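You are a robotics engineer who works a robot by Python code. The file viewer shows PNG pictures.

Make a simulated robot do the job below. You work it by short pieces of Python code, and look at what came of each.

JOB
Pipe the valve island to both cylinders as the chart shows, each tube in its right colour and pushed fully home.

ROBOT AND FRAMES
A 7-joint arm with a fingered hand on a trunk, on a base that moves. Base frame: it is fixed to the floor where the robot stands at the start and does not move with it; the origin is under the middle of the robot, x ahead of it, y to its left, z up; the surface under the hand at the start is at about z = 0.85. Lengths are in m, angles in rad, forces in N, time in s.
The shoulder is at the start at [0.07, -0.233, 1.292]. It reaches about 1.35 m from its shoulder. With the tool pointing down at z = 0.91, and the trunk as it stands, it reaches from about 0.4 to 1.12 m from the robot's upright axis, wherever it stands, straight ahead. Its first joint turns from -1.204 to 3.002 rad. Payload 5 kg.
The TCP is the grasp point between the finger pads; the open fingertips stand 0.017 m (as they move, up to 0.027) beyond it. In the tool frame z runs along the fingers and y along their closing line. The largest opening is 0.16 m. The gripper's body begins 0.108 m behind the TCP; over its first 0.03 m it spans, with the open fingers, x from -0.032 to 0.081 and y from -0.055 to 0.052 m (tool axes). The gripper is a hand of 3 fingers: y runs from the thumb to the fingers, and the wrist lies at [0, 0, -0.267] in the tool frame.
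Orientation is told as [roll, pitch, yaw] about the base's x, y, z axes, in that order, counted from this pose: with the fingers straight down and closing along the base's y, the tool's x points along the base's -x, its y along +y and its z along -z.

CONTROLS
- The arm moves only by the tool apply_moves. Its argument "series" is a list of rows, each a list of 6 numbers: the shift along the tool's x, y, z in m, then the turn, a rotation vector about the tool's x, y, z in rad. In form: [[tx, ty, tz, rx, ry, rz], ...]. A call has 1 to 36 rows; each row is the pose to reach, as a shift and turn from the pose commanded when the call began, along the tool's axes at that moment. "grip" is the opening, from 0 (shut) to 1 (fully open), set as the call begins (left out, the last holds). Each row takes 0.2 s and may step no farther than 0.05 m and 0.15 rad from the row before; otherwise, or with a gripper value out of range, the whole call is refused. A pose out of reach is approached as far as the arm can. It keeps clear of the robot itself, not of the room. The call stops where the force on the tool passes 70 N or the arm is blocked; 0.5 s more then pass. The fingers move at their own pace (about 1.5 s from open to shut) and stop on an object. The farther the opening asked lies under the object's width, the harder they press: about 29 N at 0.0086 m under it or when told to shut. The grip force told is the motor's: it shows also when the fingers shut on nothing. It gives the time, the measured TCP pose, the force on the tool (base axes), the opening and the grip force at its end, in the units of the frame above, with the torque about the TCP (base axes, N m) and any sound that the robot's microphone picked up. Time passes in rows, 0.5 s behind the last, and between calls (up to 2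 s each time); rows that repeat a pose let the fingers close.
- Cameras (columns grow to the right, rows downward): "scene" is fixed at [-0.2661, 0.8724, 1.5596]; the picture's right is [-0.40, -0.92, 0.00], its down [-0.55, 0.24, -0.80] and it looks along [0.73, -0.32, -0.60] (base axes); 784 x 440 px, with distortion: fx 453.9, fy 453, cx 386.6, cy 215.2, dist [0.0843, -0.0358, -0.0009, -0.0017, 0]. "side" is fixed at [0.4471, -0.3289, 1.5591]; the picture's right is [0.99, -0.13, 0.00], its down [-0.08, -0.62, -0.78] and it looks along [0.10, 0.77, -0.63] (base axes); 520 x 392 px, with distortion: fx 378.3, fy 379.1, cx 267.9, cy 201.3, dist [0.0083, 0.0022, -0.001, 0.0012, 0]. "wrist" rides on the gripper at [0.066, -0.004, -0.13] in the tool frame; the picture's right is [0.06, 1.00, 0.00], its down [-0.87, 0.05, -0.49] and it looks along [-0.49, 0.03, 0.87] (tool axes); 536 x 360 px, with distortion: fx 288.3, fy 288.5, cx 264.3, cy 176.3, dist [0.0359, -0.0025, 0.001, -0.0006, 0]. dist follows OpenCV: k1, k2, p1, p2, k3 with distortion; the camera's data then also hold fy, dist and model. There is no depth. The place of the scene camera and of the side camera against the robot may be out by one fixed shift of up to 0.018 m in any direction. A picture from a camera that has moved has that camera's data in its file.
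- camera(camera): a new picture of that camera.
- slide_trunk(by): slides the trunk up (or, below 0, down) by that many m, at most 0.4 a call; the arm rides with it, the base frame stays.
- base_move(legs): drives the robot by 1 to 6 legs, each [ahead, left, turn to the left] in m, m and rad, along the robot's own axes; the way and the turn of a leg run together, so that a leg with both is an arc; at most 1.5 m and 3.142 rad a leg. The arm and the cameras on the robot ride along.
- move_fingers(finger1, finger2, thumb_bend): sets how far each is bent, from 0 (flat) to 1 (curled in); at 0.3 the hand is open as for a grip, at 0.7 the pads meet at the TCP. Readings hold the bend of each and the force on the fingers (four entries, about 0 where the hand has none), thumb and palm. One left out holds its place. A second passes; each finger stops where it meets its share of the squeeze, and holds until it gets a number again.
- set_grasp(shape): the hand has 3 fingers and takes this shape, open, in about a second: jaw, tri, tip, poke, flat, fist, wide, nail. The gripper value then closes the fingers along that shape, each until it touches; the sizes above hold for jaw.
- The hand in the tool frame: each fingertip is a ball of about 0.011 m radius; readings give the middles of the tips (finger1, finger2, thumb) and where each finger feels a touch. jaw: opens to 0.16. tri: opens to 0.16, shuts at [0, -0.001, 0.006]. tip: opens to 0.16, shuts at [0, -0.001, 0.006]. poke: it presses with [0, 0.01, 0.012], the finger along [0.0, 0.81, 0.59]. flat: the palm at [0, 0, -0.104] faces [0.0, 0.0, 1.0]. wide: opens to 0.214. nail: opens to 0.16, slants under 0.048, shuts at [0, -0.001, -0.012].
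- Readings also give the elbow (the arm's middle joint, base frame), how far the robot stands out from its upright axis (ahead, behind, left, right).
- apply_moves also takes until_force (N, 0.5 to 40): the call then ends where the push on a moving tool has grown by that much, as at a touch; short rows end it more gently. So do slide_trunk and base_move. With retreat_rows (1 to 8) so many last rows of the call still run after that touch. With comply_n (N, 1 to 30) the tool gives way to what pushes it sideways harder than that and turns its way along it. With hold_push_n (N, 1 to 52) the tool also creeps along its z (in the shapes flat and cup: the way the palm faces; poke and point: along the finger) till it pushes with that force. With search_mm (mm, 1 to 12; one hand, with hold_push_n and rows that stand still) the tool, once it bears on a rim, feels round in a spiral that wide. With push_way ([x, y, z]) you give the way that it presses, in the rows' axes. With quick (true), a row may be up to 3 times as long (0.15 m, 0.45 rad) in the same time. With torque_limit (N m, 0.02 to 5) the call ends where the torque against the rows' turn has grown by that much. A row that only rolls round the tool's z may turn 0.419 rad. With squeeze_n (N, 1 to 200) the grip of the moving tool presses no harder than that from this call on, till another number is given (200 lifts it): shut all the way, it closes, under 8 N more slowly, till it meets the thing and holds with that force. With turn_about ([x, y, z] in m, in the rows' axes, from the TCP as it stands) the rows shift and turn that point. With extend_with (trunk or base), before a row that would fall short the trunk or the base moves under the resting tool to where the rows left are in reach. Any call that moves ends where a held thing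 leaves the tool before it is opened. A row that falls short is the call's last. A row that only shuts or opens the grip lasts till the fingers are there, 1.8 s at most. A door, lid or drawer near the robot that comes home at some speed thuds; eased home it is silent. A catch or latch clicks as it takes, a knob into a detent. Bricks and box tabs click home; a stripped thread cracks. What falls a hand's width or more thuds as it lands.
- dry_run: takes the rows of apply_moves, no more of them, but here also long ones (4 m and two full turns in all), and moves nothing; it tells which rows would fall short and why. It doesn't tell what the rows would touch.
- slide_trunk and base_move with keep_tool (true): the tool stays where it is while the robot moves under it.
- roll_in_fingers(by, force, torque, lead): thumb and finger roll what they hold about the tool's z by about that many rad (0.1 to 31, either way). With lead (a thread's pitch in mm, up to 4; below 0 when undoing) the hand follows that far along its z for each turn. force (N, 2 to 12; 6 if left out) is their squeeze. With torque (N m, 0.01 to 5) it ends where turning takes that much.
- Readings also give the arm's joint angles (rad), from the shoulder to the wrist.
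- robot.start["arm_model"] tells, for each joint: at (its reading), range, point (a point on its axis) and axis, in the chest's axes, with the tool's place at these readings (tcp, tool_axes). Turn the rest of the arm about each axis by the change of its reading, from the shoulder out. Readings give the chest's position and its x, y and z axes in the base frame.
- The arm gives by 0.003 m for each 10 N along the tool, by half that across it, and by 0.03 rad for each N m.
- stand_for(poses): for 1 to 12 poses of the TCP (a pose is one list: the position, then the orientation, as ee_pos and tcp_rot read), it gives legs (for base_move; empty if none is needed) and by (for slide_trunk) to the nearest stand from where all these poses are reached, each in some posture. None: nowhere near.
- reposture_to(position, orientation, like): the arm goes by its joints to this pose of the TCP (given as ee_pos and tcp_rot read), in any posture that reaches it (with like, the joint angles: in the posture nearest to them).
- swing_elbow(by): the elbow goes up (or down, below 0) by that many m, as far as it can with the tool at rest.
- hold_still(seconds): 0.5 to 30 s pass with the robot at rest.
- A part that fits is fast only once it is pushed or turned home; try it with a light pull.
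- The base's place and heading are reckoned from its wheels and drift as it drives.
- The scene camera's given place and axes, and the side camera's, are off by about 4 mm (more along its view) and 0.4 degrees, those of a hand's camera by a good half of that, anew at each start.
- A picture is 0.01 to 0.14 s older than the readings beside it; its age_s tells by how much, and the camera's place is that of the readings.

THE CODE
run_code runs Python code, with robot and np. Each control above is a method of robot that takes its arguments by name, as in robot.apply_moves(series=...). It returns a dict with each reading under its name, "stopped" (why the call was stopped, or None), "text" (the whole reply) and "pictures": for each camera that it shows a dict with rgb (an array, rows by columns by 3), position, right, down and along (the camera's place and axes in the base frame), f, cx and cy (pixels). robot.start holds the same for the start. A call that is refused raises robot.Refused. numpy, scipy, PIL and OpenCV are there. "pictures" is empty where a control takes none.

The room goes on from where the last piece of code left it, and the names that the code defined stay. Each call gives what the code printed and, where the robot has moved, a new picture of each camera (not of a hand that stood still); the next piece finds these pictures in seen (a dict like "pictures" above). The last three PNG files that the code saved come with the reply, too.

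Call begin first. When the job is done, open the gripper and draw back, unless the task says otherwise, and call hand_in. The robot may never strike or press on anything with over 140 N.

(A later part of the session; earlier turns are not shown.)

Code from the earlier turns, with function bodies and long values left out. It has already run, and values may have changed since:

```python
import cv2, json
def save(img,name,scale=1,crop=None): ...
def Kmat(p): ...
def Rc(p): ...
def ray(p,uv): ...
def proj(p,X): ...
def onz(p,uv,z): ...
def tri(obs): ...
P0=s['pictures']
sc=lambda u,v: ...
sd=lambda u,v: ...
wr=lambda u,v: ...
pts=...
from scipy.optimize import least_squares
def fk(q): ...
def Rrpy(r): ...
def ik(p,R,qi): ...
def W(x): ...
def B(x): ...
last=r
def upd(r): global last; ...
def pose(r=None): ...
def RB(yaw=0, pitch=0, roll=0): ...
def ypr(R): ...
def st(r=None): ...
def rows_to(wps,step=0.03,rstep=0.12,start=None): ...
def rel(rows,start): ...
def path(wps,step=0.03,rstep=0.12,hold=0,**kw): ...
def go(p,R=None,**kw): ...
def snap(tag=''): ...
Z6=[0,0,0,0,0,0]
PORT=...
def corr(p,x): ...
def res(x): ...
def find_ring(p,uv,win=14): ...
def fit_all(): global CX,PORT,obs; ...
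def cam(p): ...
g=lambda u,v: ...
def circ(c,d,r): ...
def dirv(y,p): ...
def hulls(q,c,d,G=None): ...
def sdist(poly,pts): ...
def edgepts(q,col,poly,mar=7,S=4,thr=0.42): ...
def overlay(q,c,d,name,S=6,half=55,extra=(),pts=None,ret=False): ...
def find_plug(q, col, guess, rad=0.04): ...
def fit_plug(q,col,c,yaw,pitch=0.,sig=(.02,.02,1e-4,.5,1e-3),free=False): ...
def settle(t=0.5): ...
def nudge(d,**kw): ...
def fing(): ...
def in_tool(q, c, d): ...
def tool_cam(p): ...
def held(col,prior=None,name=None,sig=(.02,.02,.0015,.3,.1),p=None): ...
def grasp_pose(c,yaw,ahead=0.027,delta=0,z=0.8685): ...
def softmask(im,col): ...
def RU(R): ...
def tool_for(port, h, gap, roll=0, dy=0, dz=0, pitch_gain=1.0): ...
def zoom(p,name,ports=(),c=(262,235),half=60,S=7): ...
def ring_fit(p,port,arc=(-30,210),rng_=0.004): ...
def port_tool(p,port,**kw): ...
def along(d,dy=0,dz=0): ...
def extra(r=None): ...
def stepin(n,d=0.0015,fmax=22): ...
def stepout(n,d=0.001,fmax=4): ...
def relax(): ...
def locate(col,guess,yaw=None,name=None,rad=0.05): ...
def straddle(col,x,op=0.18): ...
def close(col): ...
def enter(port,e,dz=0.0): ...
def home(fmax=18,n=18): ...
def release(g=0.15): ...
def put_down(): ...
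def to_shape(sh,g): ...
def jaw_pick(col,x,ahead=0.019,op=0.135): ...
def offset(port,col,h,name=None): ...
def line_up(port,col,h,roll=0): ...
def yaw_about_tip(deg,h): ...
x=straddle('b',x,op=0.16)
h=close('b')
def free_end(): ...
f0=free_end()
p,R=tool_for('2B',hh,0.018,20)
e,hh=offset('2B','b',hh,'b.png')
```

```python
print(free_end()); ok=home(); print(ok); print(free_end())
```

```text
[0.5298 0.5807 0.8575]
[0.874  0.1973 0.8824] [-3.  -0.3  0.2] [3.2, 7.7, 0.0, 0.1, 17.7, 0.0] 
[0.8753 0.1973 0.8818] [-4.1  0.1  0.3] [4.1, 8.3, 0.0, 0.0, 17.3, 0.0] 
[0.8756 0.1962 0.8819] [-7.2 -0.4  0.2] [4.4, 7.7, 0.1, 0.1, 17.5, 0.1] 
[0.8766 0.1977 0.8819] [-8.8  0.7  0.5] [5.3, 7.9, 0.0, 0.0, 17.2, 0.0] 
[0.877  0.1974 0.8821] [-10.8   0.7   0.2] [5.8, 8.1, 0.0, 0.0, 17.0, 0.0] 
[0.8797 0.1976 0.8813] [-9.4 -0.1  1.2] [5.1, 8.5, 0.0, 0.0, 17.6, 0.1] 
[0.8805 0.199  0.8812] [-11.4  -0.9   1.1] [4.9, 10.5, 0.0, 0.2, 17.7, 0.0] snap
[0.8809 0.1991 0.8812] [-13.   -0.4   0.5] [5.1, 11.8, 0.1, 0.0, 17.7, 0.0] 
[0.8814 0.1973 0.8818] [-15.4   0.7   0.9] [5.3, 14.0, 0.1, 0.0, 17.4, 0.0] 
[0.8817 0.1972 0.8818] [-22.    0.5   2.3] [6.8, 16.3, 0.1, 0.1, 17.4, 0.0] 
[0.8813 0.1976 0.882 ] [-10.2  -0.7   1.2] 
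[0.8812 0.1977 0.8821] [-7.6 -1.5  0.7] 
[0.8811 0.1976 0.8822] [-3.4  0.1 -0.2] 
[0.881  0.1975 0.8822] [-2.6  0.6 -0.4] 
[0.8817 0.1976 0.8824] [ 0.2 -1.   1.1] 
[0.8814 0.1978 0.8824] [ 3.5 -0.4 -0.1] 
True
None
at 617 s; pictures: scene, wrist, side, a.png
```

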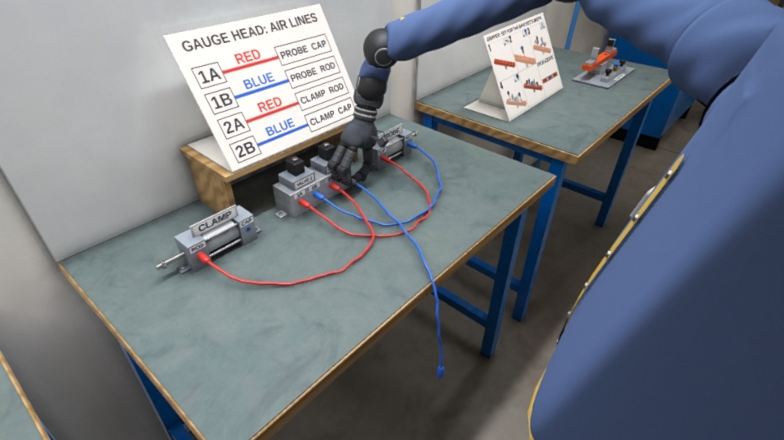

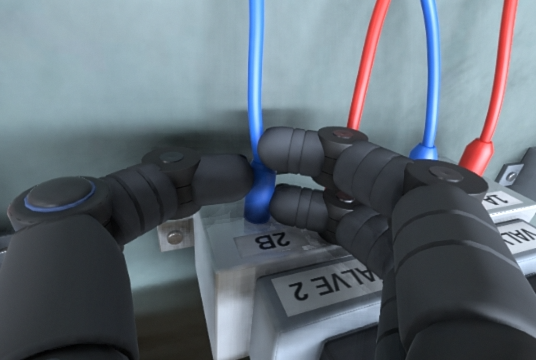

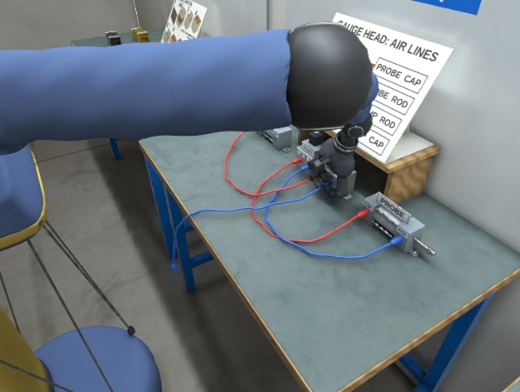

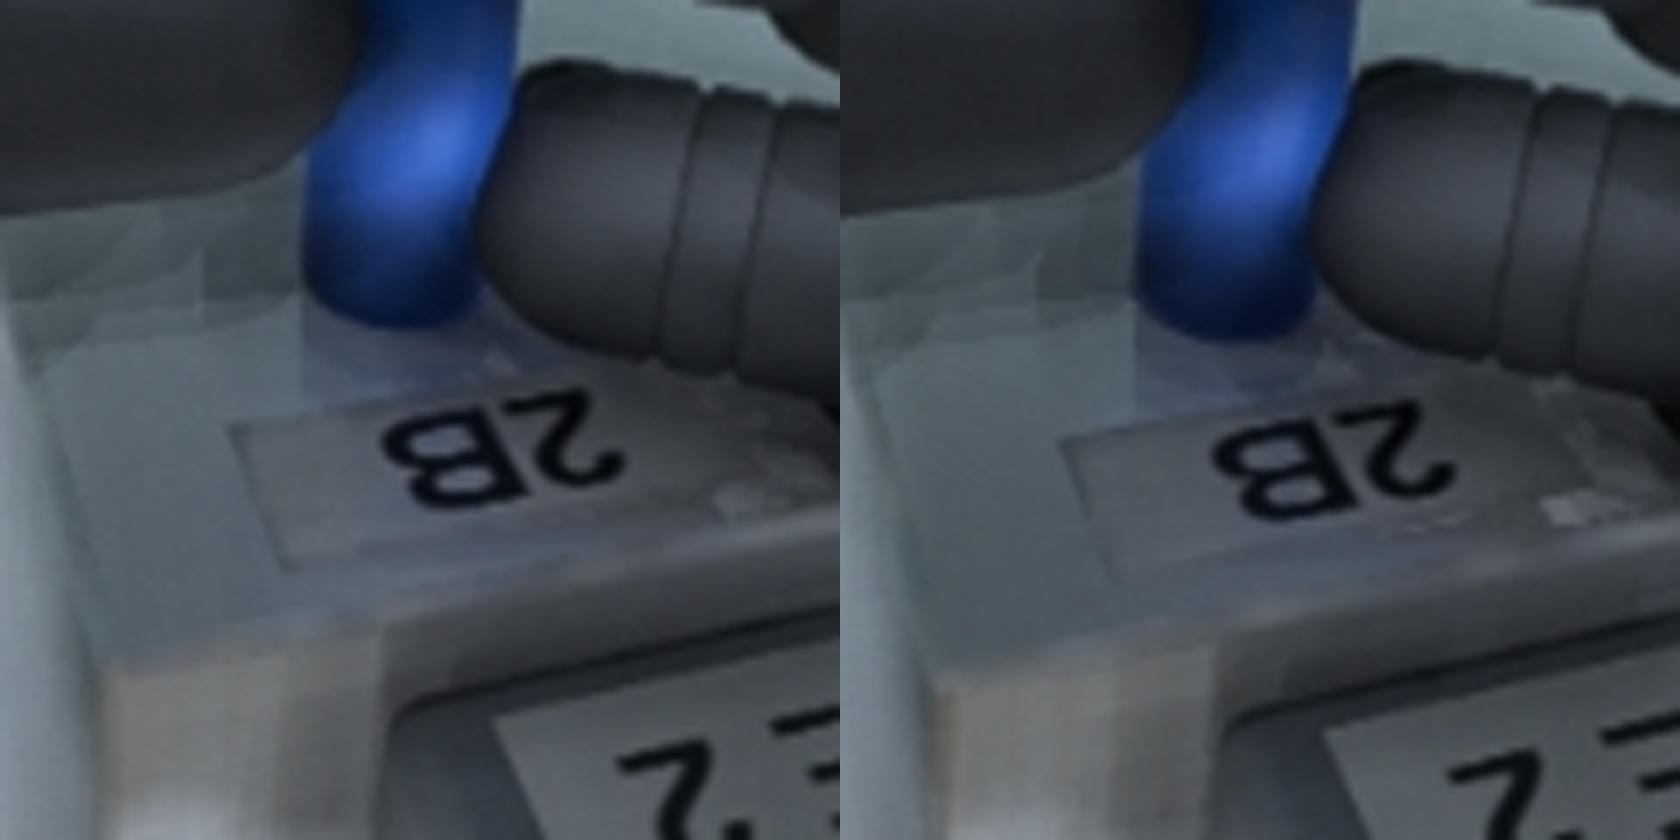

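```python
release()
path([([0.68,0.25,1.02],RB(60)),([0.52,0.27,0.98],RB(130)),([0.50,0.27,0.95],RB(170))],grip=0.25); settle(); st()
pw=snap(); save(pw['rgb'],'b.png',2)
ps=robot.camera(camera='scene')['pictures']['scene']; pd=robot.camera(camera='side')['pictures']['side']
save(np.hstack([ps['rgb'][170:392,340:500],pd['rgb'][130:352,140:300]]),'c.png',4)
```

```text
t 620.2 uvz [0.8818 0.1974 0.8823] ypr [ 0.6  0.5 19.8] F [-2.2  0.9  0.2] T [-0.03 -0.03  0.12] w 0.0249 gf 0.1 stop None q [ 1.75  0.7  -2.1   1.53 -0.88  0.37  0.89] []
   {'mean force': [-1.45, -0.95, -0.19]}
t 623.1 uvz [0.8657 0.187  0.9131] ypr [ 0.6  0.5 19.8] F [ 0.2 -0.5 -0.7] T [ 0.01 -0.   -0.01] w 0.0241 gf 0.1 stop None q [ 1.79  0.73 -2.1   1.58 -0.91  0.37  0.9 ] []
t 630.9 uvz [0.5007 0.2712 0.9501] ypr [169.7   0.1   0. ] F [-0.3  1.   0.5] T [ 0.01 -0.   -0.01] w 0.0382 gf 0.1 stop None q [ 2.    0.6  -2.17  2.47 -1.09 -0.04 -1.21] []
at 631 s; pictures: scene, wrist, side, a.png, b.png, c.png
```

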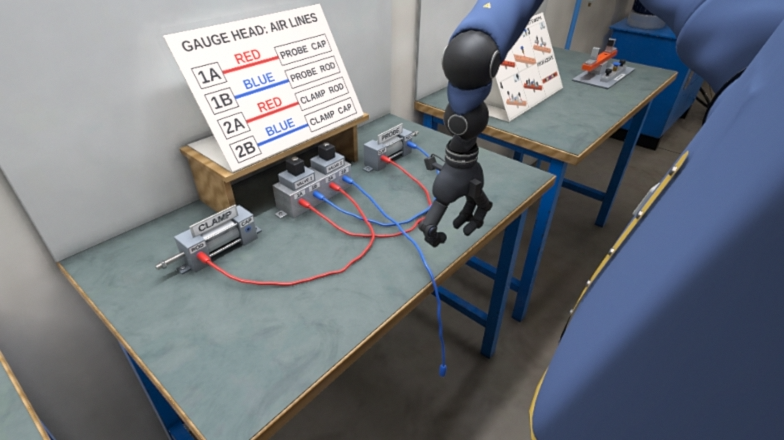

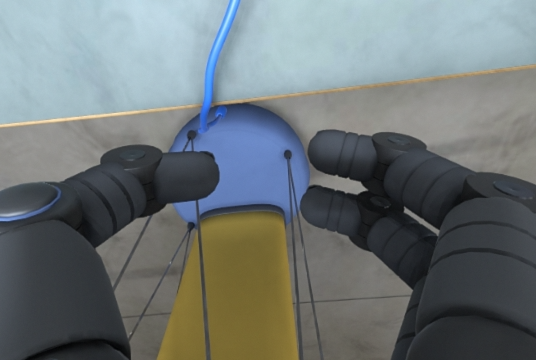

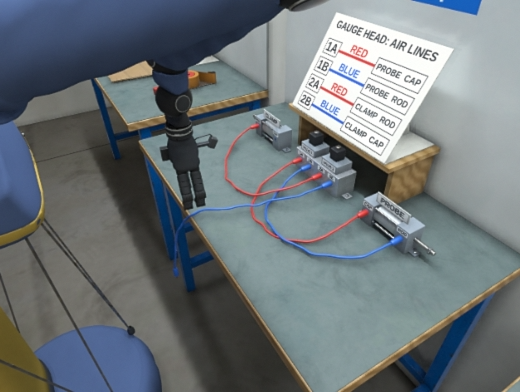

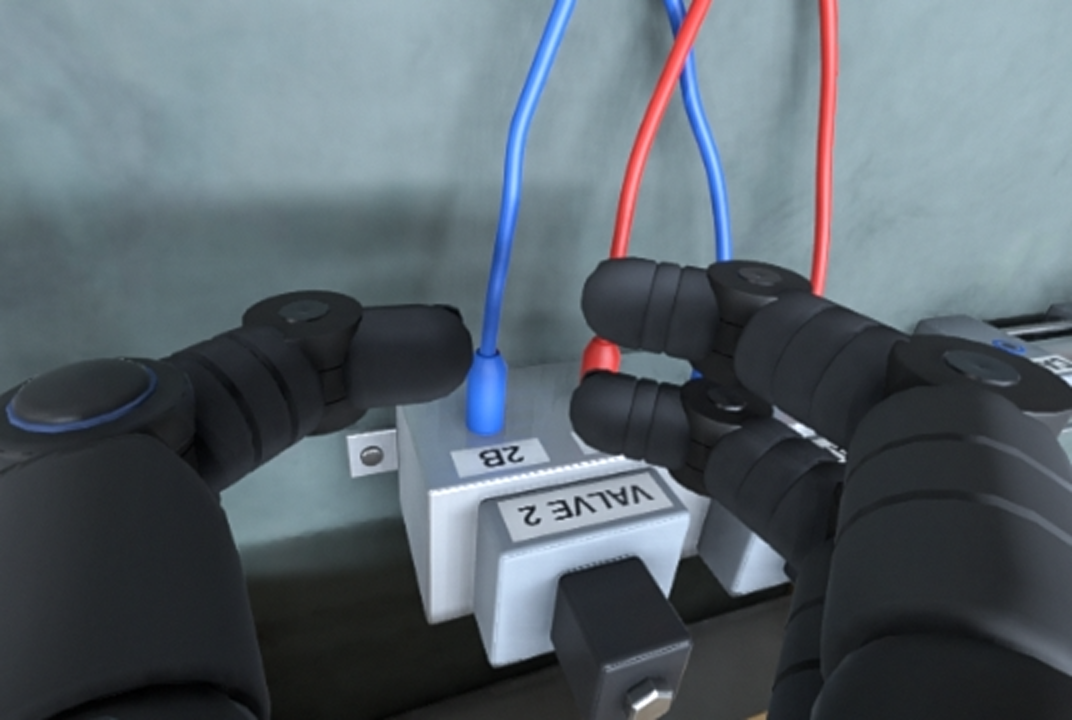

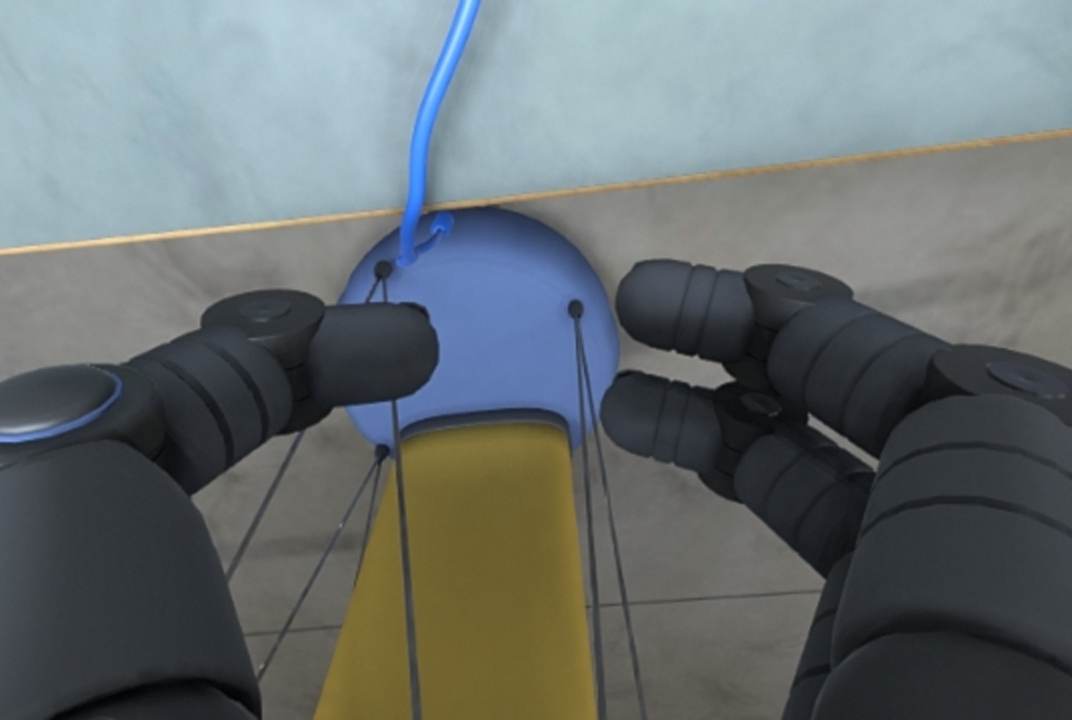

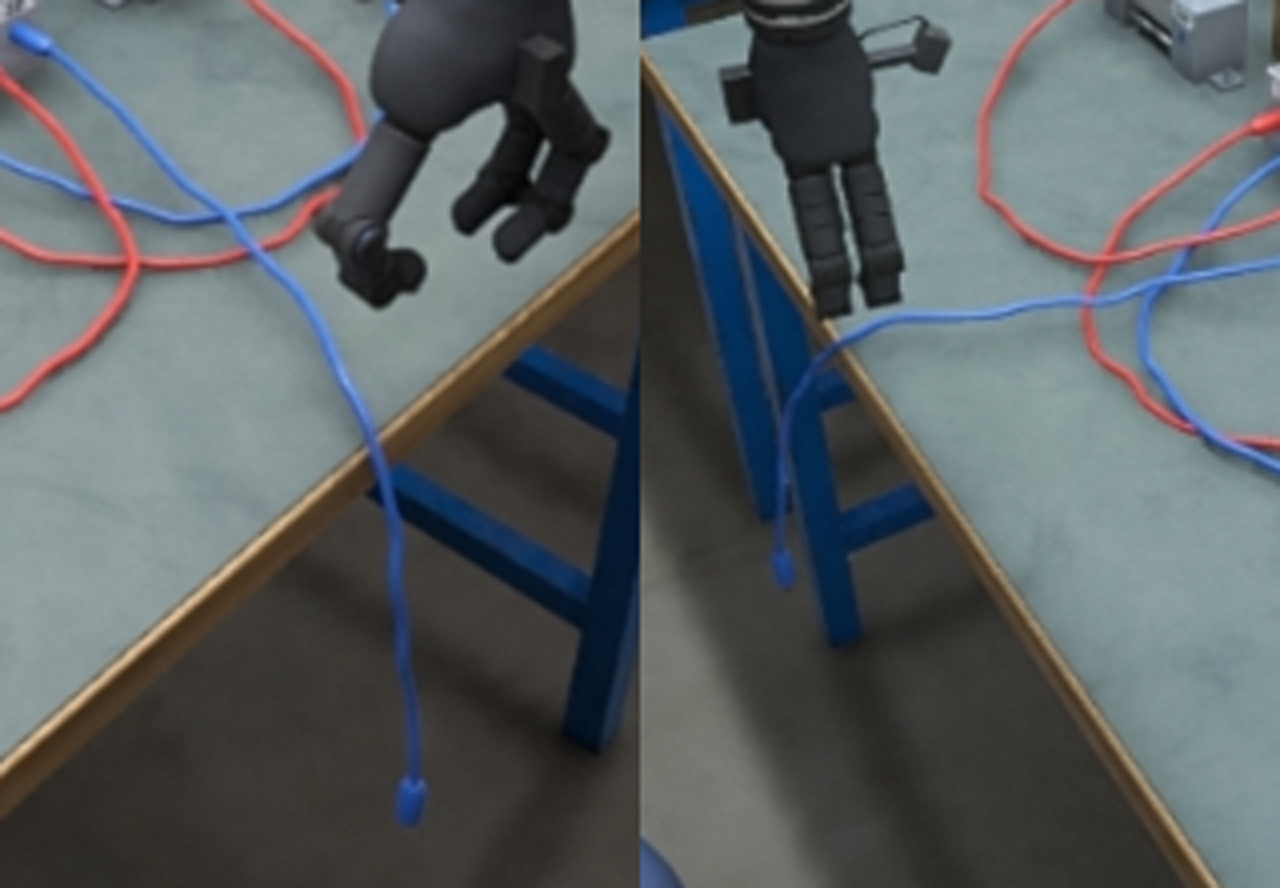

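```python
def fitcam(name,idx):
    p0=P0[name]; ks=['1A','1B','2A','2B','PC','PR','CR']
    def f(x):
        q=corr(p0,x); return np.r_[np.ravel([proj(q,W(PORT[k]))[0]-pts[k][idx][1] for k in ks])/0.4,x[:3]/.01,x[3:]/.006]
    so=least_squares(f,np.zeros(6),x_scale=.001); print(name,so.x,np.abs(so.fun[:-6]).mean()); return so.x
XS=fitcam('scene',0); XD=fitcam('side',1); qs=corr(ps,XS); qd=corr(pd,XD)
S_=[(35,40),(120,125),(180,180),(230,215),(290,285),(320,330),(345,380),(370,430),(388,485),(397,540),(400,610),(410,700),(413,780),(410,825)]
D_=np.array([(1275,265),(1180,278),(1110,298),(1040,305),(980,316),(900,318),(870,328),(835,348),(805,385),(788,425),(783,480),(782,550),(785,587)],float)
D_=np.array([((u-640+.5)/4-.5+140,(v+.5)/4-.5+130) for u,v in D_]); t=np.linspace(0,len(D_)-1,200); Dd=np.c_[np.interp(t,range(len(D_)),D_[:,0]),np.interp(t,range(len(D_)),D_[:,1])]
qw=cam(pw)
for u,v in S_[2:]:
    uv=((u+.5)/4-.5+340,(v+.5)/4-.5+170); o,d=ray(qs,uv); L=np.linspace(0.7,1.6,900); X=o+L[:,None]*d; pp_=proj(qd,X)
    dd=np.linalg.norm(pp_[:,None]-Dd[None],axis=2).min(1); i=dd.argmin(); print((u,v),B(X[i]),round(dd[i],1),np.round(proj(qw,X[i])[0]*2))
for uv in [(0,127),(268,97.5),(535,66)]: print(B(onz(qw,uv,0.85)))
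```

```text
scene [ 0.0025  0.0071 -0.0029  0.0007  0.0043 -0.0021] 0.3677544560733383
side [ 0.0024  0.0138  0.001   0.0072 -0.0063  0.0052] 1.1455284270484738
(180, 180) [0.7195 0.2334 0.8783] 0.4 [  593. -1122.]
(230, 215) [0.6729 0.2394 0.8784] 0.1 [ 576. -599.]
(290, 285) [0.6042 0.2656 0.8778] 0.3 [ 498. -130.]
(320, 330) [0.5671 0.2843 0.8773] 0.1 [456.  36.]
(345, 380) [0.534  0.3035 0.873 ] 0.2 [420. 152.]
(370, 430) [0.5078 0.314  0.86  ] 0.1 [413. 219.]
(388, 485) [0.4874 0.3227 0.8387] 0.1 [412. 252.]
(397, 540) [0.4731 0.3307 0.8127] 0.2 [411. 263.]
(400, 610) [0.4606 0.3402 0.7742] 0.3 [411. 261.]
(410, 700) [0.4464 0.3428 0.7122] 0.2 [429. 249.]
(413, 780) [0.4372 0.3446 0.65  ] 0.1 [441. 233.]
(410, 825) [0.434  0.3473 0.613 ] 0.0 [444. 223.]
[0.5087 0.4874 0.85  ]
[0.5089 0.2652 0.85  ]
[0.5079 0.0656 0.85  ]
at 631 s; pictures: none, as the robot has not moved
```

```python
go([0.585,0.275,0.92],RB(153),grip=0.27); settle(); st(); i0=snap()['rgb']
go([0.585,0.275,0.858],RB(153),step=0.006,until_force=3); nudge([0,0,-0.012],step=0.002,until_force=2.5); nudge([0,0,0.001]); settle(); st(); fing(); i1=snap()['rgb']
save(np.hstack([i0,i1]),'a.png',1.4)
```

```text
t 632.6 uvz [0.5848 0.274  0.9187] ypr [153.2  -0.1  -0.1] F [ 0.4 -0.5  0.1] T [-0.    0.02 -0.01] w 0.0422 gf 0.0 stop None q [ 1.94  0.59 -2.19  2.27 -1.08 -0.01 -1.1 ] []
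t 638.6 uvz [0.5853 0.2749 0.8498] ypr [152.9   0.1  -0.1] F [-0.  -0.1  0.2] T [ 0.01 -0.02  0.02] w 0.042 gf 0.1 stop None q [ 1.8   0.59 -2.18  2.21 -1.07 -0.13 -1.13] []
 bend [0.63, 0.63, 0.5] ff [0.0, 0.0, 0.0, 0.1, 0.0, 0.0] tips [[0.015, 0.0318, -0.0107], [-0.0154, 0.0321, -0.0118], [0.0, -0.0335, -0.0131]] touch None
at 639 s; pictures: scene, wrist, side, a.png
```

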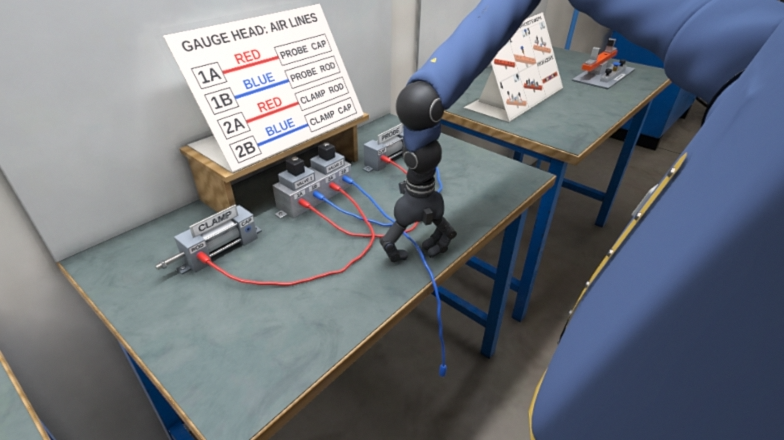

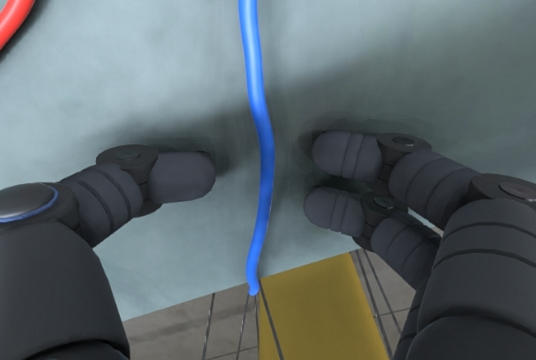

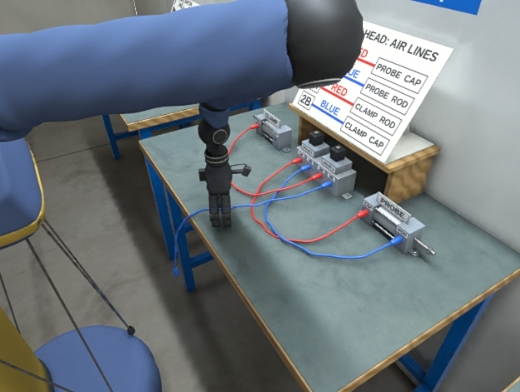

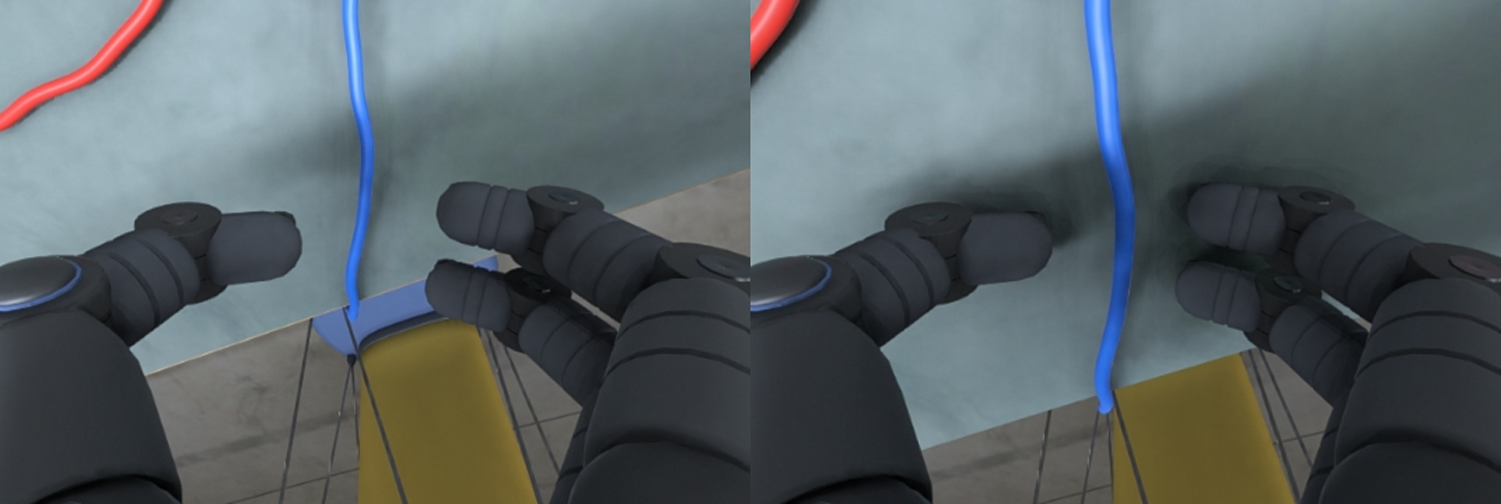

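```python
upd(robot.apply_moves(series=[Z6]*8,grip=0.0,squeeze_n=5)); settle(); st(); fing(); i0=snap()['rgb']
nudge([0,0,0.06],step=0.006,until_force=5); settle(); st(); fing(); i1=snap()['rgb']
save(np.hstack([i0,i1]),'a.png',1.4)
```

```text
t 642.5 uvz [0.5853 0.2749 0.8498] ypr [152.9   0.1  -0.1] F [-0.2  1.4 -0.5] T [-0.02  0.01 -0.01] w 0.0001 gf 5.6 stop None q [ 1.8   0.59 -2.18  2.21 -1.07 -0.13 -1.13] []
 bend [0.76, 0.76, 0.85] ff [0.0, 0.0, 0.0, 0.0, 0.1, 0.1] tips [[0.015, 0.0048, -0.0118], [-0.015, 0.0047, -0.0126], [0.0, -0.0094, -0.0148]] touch None
t 646.1 uvz [0.5859 0.2766 0.9103] ypr [152.9   0.1  -0.1] F [ 0.9 -0.2 -0.2] T [ 0.02  0.02 -0.03] w 0.0001 gf 5.2 stop None q [ 1.89  0.61 -2.14  2.26 -1.12 -0.03 -1.09] []
 bend [0.76, 0.76, 0.85] ff [0.0, 0.0, 0.1, 0.1, 0.0, 0.0] tips [[0.015, 0.0048, -0.0118], [-0.0155, 0.0054, -0.0122], [0.0, -0.0094, -0.0148]] touch None
at 647 s; pictures: scene, wrist, side, a.png
```

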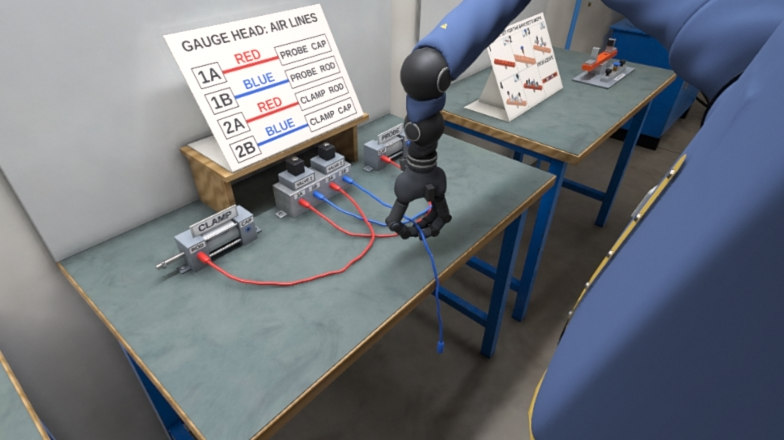

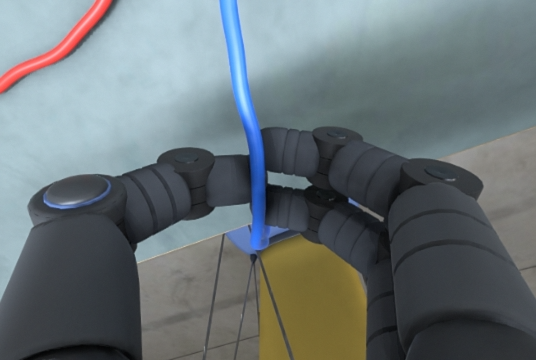

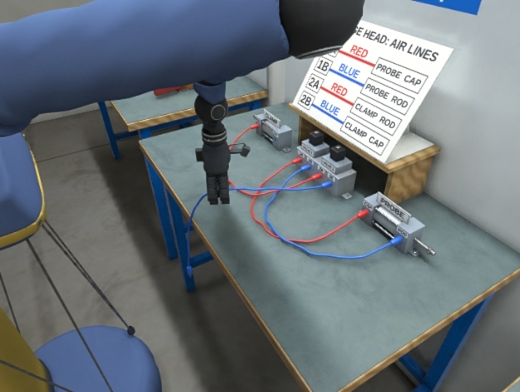

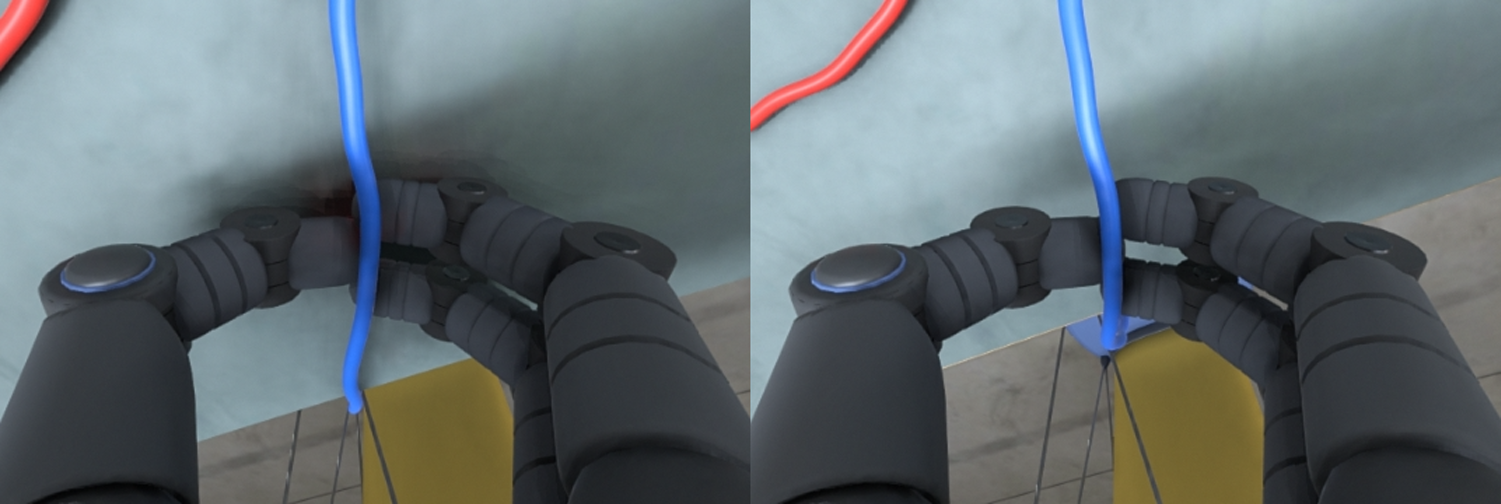

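```python
path([([0.545,0.33,0.98],RB(150)),([0.53,0.42,1.08],RB(143))],step=0.008,until_force=4.5); settle(); st(); fing()
```

```text
t 657.4 uvz [0.5296 0.4193 1.0794] ypr [143.3  -0.2   0.2] F [ 0.7 -0.3 -0.2] T [0.05 0.01 0.01] w 0.0001 gf 4.6 stop None q [ 2.09  0.38 -1.87  2.33 -1.18  0.28 -0.57] []
 bend [0.76, 0.77, 0.85] ff [0.0, 0.1, 0.0, 0.1, 0.0, 0.0] tips [[0.0152, 0.0043, -0.0119], [-0.0145, 0.0042, -0.0135], [0.0, -0.0094, -0.0148]] touch None
at 658 s; pictures: scene, wrist, side
```

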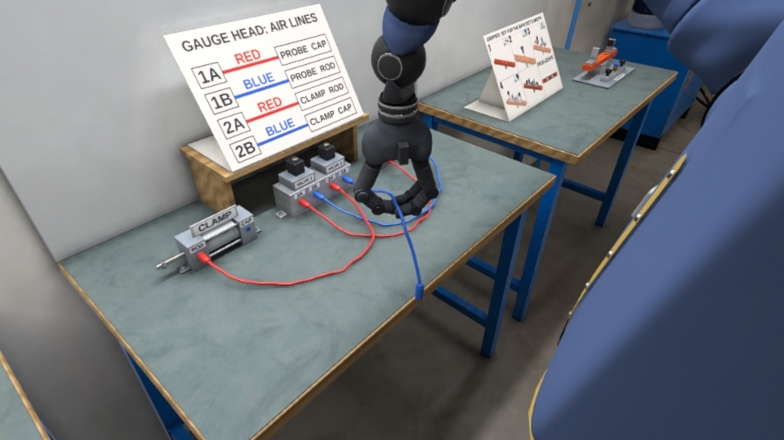

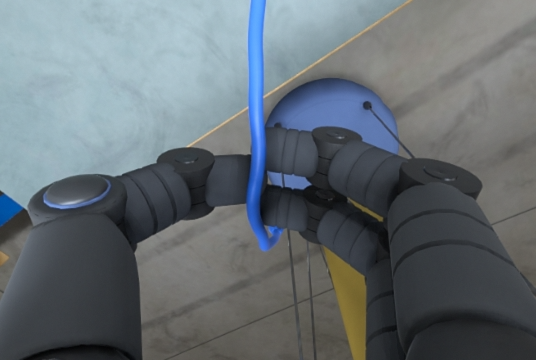

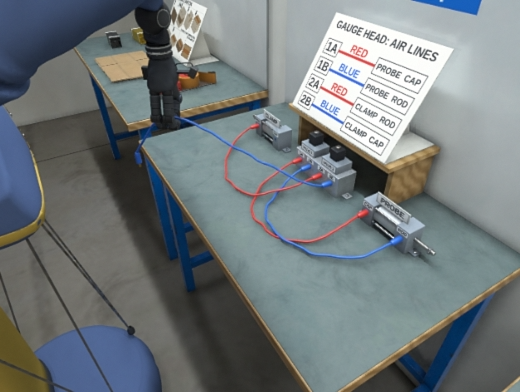

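```python
def tip_tri(a,b):
    ps=corr(seen['scene'],XS); pd=corr(seen['side'],XD); X,r=tri([(ps,a),(pd,b)]); print(B(X),r)
tip_tri((419,299),(139,166))
path([([0.58,0.53,1.08],RB(130)),([0.625,0.62,1.04],RB(118))],step=0.008,until_force=4.5); settle(); st(); fing()
```

```text
[0.4295 0.4646 0.9685] [array([0.2, 0.2]), array([ 0.1, -0.2])]
t 668.6 uvz [0.6252 0.6202 1.0417] ypr [117.9   0.2   0.2] F [ 0.3 -1.  -0.4] T [0.02 0.01 0.01] w 0.0001 gf 4.8 stop None q [ 1.97  0.03 -1.87  1.86 -1.18  0.3  -0.23] []
 bend [0.77, 0.77, 0.85] ff [0.0, 0.0, 0.0, 0.0, 0.0, 0.1] tips [[0.0152, 0.0043, -0.0119], [-0.0145, 0.0042, -0.0135], [0.0, -0.0094, -0.0148]] touch None
at 669 s; pictures: scene, wrist, side
```

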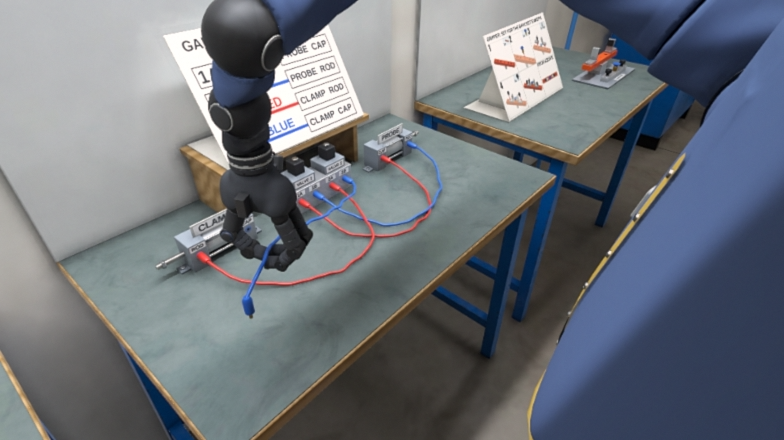

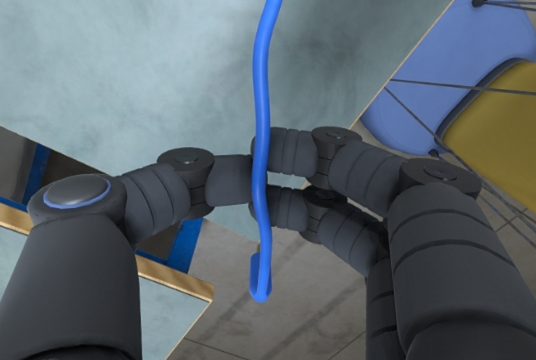

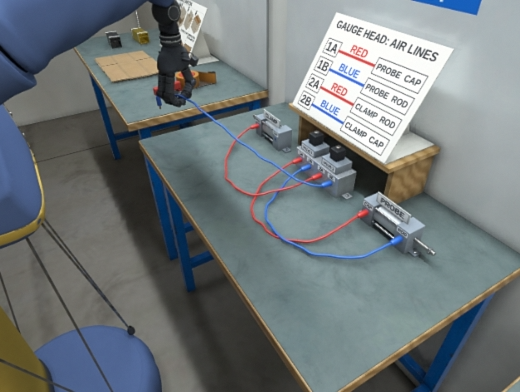

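```python
path([([0.655,0.695,1.01],RB(112))],step=0.008,until_force=4.5); settle(); st(); i0=snap()['rgb']
path([([0.66,0.67,0.94],RB(105)),([0.66,0.645,0.89],RB(100))],step=0.008,until_force=4.5); settle(); st(); i1=snap()['rgb']
save(np.hstack([i0,i1]),'a.png',1.4)
```

```text
t 674.4 uvz [0.657  0.6955 1.01  ] ypr [111.9   0.2  -0.2] F [-1.2  0.8 -0.4] T [ 0.01  0.05 -0.02] w 0.0001 gf 4.7 stop None q [ 1.91 -0.1  -1.88  1.66 -1.19  0.3  -0.18] []
t 680.6 uvz [0.6586 0.6434 0.8916] ypr [100.1  -0.1   0.1] F [-0.7  0.8 -0.4] T [-0.02 -0.01 -0.01] w 0.0001 gf 4.9 stop None q [ 1.77 -0.05 -1.98  1.7  -1.13  0.14 -0.01] []
at 681 s; pictures: scene, wrist, side, a.png
```

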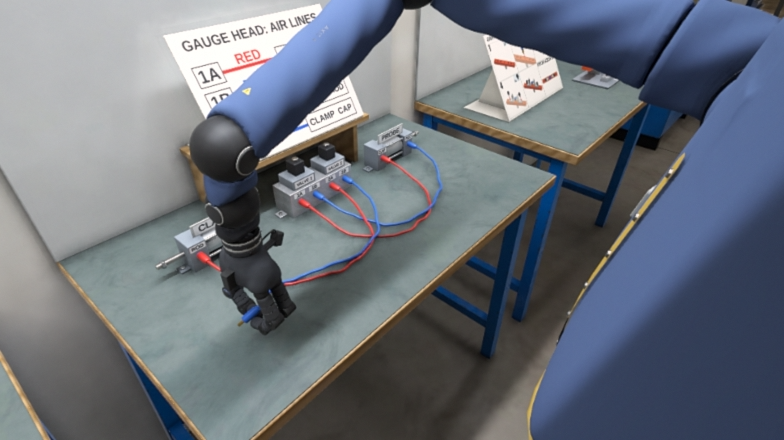

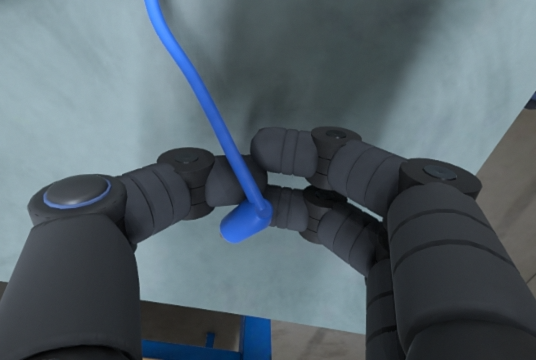

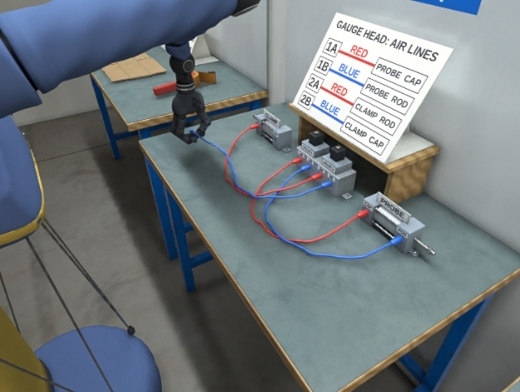

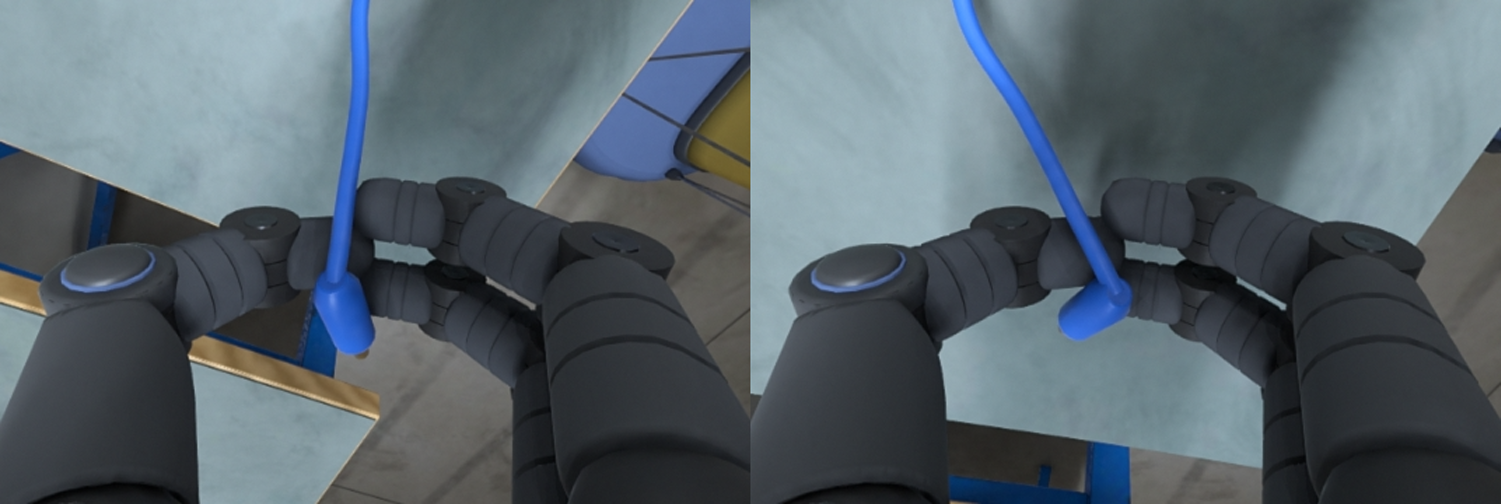

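```python
go([0.675,0.65,0.853],RB(102),step=0.004,until_force=3); settle(); st(); i0=snap()['rgb']
upd(robot.apply_moves(series=[Z6]*4,grip=0.22)); settle(2); st(); i1=snap()['rgb']
save(np.hstack([i0,i1]),'a.png',1.4)
```

```text
t 684.0 uvz [0.6745 0.6514 0.8501] ypr [101.6   0.2  -0. ] F [ 1.   0.5 -0.1] T [ 0.01 -0.02  0.01] w 0.0001 gf 4.7 stop None q [ 1.72 -0.07 -2.02  1.63 -1.1   0.12 -0.08] []
t 688.4 uvz [0.6745 0.6514 0.8501] ypr [101.6   0.2  -0. ] F [-0.6 -0.3 -1. ] T [ 0.02  0.   -0.02] w 0.0338 gf 0.1 stop None q [ 1.72 -0.07 -2.02  1.63 -1.1   0.12 -0.08] []
at 688 s; pictures: scene, wrist, side, a.png
```

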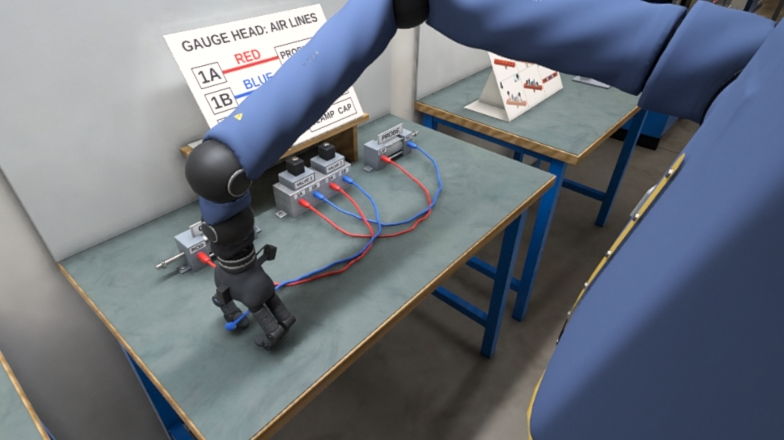

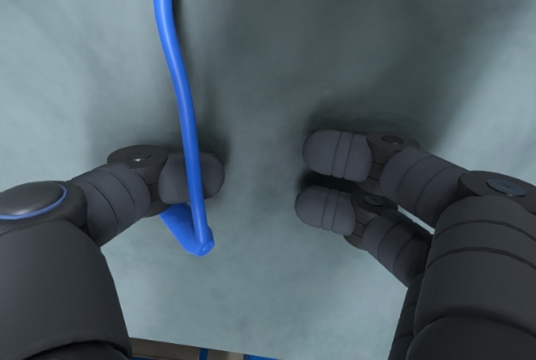

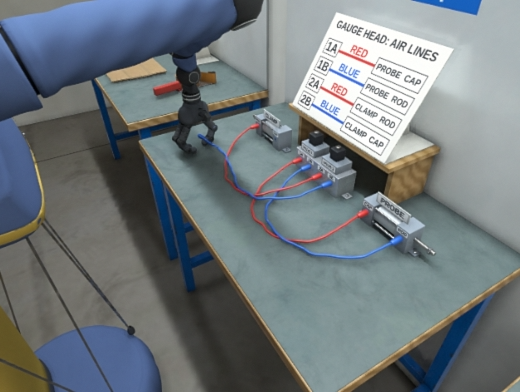

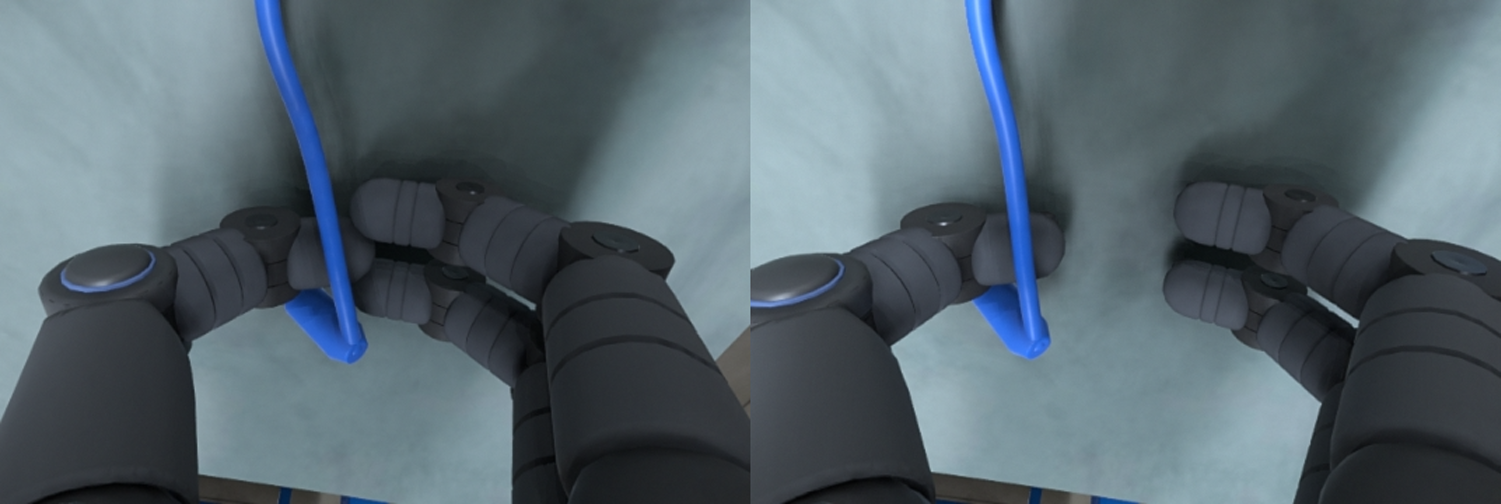

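```python
nudge([0,0,0.002]); upd(robot.apply_moves(series=[Z6]*8,grip=0.0,squeeze_n=5)); settle(); st(); fing()
nudge([0,0.03,0.045],step=0.004,until_force=4.5); settle(1); st(); i0=snap()['rgb']
ps=robot.camera(camera='scene')['pictures']['scene']
save(np.hstack([cv2.resize(i0[100:320,150:370],None,fx=3,fy=3),cv2.resize(ps['rgb'][260:370,180:290],None,fx=6,fy=6,interpolation=cv2.INTER_CUBIC)]),'a.png')
```

```text
t 692.8 uvz [0.6762 0.6502 0.8526] ypr [101.6   0.2  -0. ] F [-0.   0.1  0.3] T [ 0.    0.   -0.01] w 0.0 gf 5.1 stop None q [ 1.72 -0.07 -2.02  1.63 -1.1   0.12 -0.08] []
 bend [0.76, 0.76, 0.83] ff [0.0, 0.0, 0.0, 0.0, 0.0, 0.0] tips [[0.0156, 0.0028, -0.0117], [-0.0147, 0.0029, -0.0113], [-0.0004, -0.0097, -0.0133]] touch None
t 697.6 uvz [0.675  0.6802 0.8975] ypr [101.6   0.2  -0. ] F [ 1.2 -0.3 -0.3] T [0.02 0.   0.02] w 0.0 gf 4.6 stop None q [ 1.77 -0.11 -1.98  1.61 -1.13  0.18 -0.06] []
at 698 s; pictures: scene, wrist, side, a.png
```

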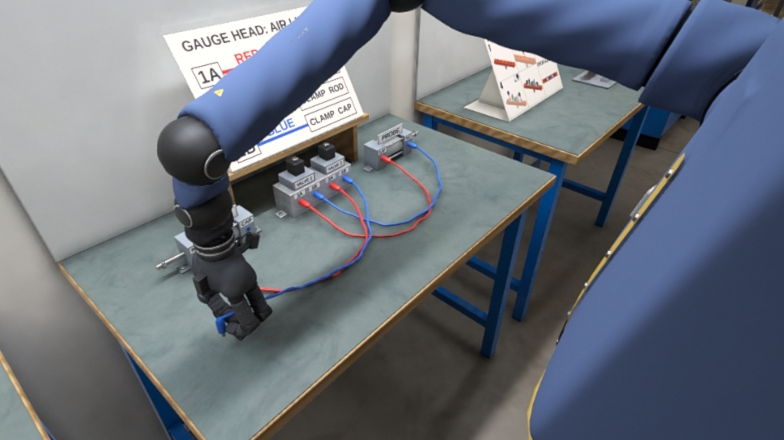

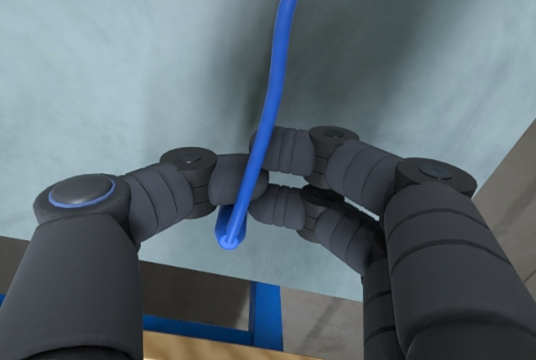

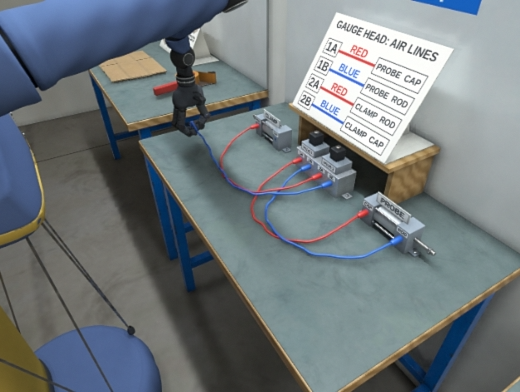

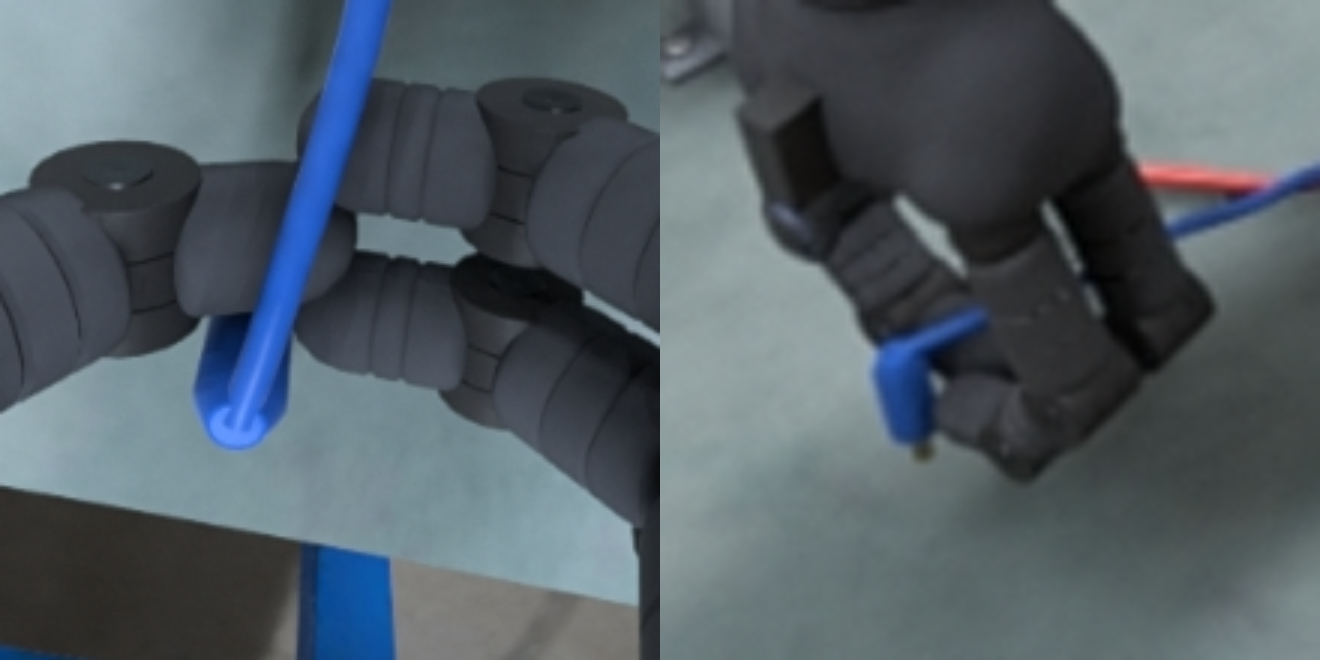

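```python
def duo(name='a.png'):
    i0=snap()['rgb']; ps=robot.camera(camera='scene')['pictures']['scene']; c=proj(corr(ps,XS),pose()[0])[0].astype(int)
    im=np.hstack([cv2.resize(i0[100:320,150:370],None,fx=3,fy=3),cv2.resize(ps['rgb'][c[1]-60:c[1]+50,c[0]-60:c[0]+50],None,fx=6,fy=6,interpolation=cv2.INTER_CUBIC)])
    if name: save(im,name)
    return im
path([([0.675,0.678,0.872],RB(100)),([0.677,0.66,0.863],RB(100))],step=0.003,until_force=4); settle(); st(); d0=duo(None)
path([([0.68,0.635,0.856],RB(100)),([0.682,0.62,0.853],RB(100))],step=0.003,until_force=4); settle(); st(); d1=duo(None)
save(np.vstack([d0,d1]),'a.png')
```

```text
t 702.2 uvz [0.6789 0.6594 0.864 ] ypr [100.1  -0.1   0. ] F [ 0.2 -0.5 -0.9] T [-0.01 -0.    0.02] w 0.0 gf 4.9 stop None q [ 1.74 -0.08 -2.01  1.62 -1.12  0.14 -0.05] []
t 706.8 uvz [0.6807 0.6198 0.8519] ypr [100.1  -0.1   0. ] F [ 0.   0.5 -0.8] T [ 0.   -0.02  0.  ] w 0.0 gf 4.7 stop None q [ 1.74 -0.02 -2.03  1.67 -1.09  0.11 -0.06] []
at 707 s; pictures: scene, wrist, side, a.png
```

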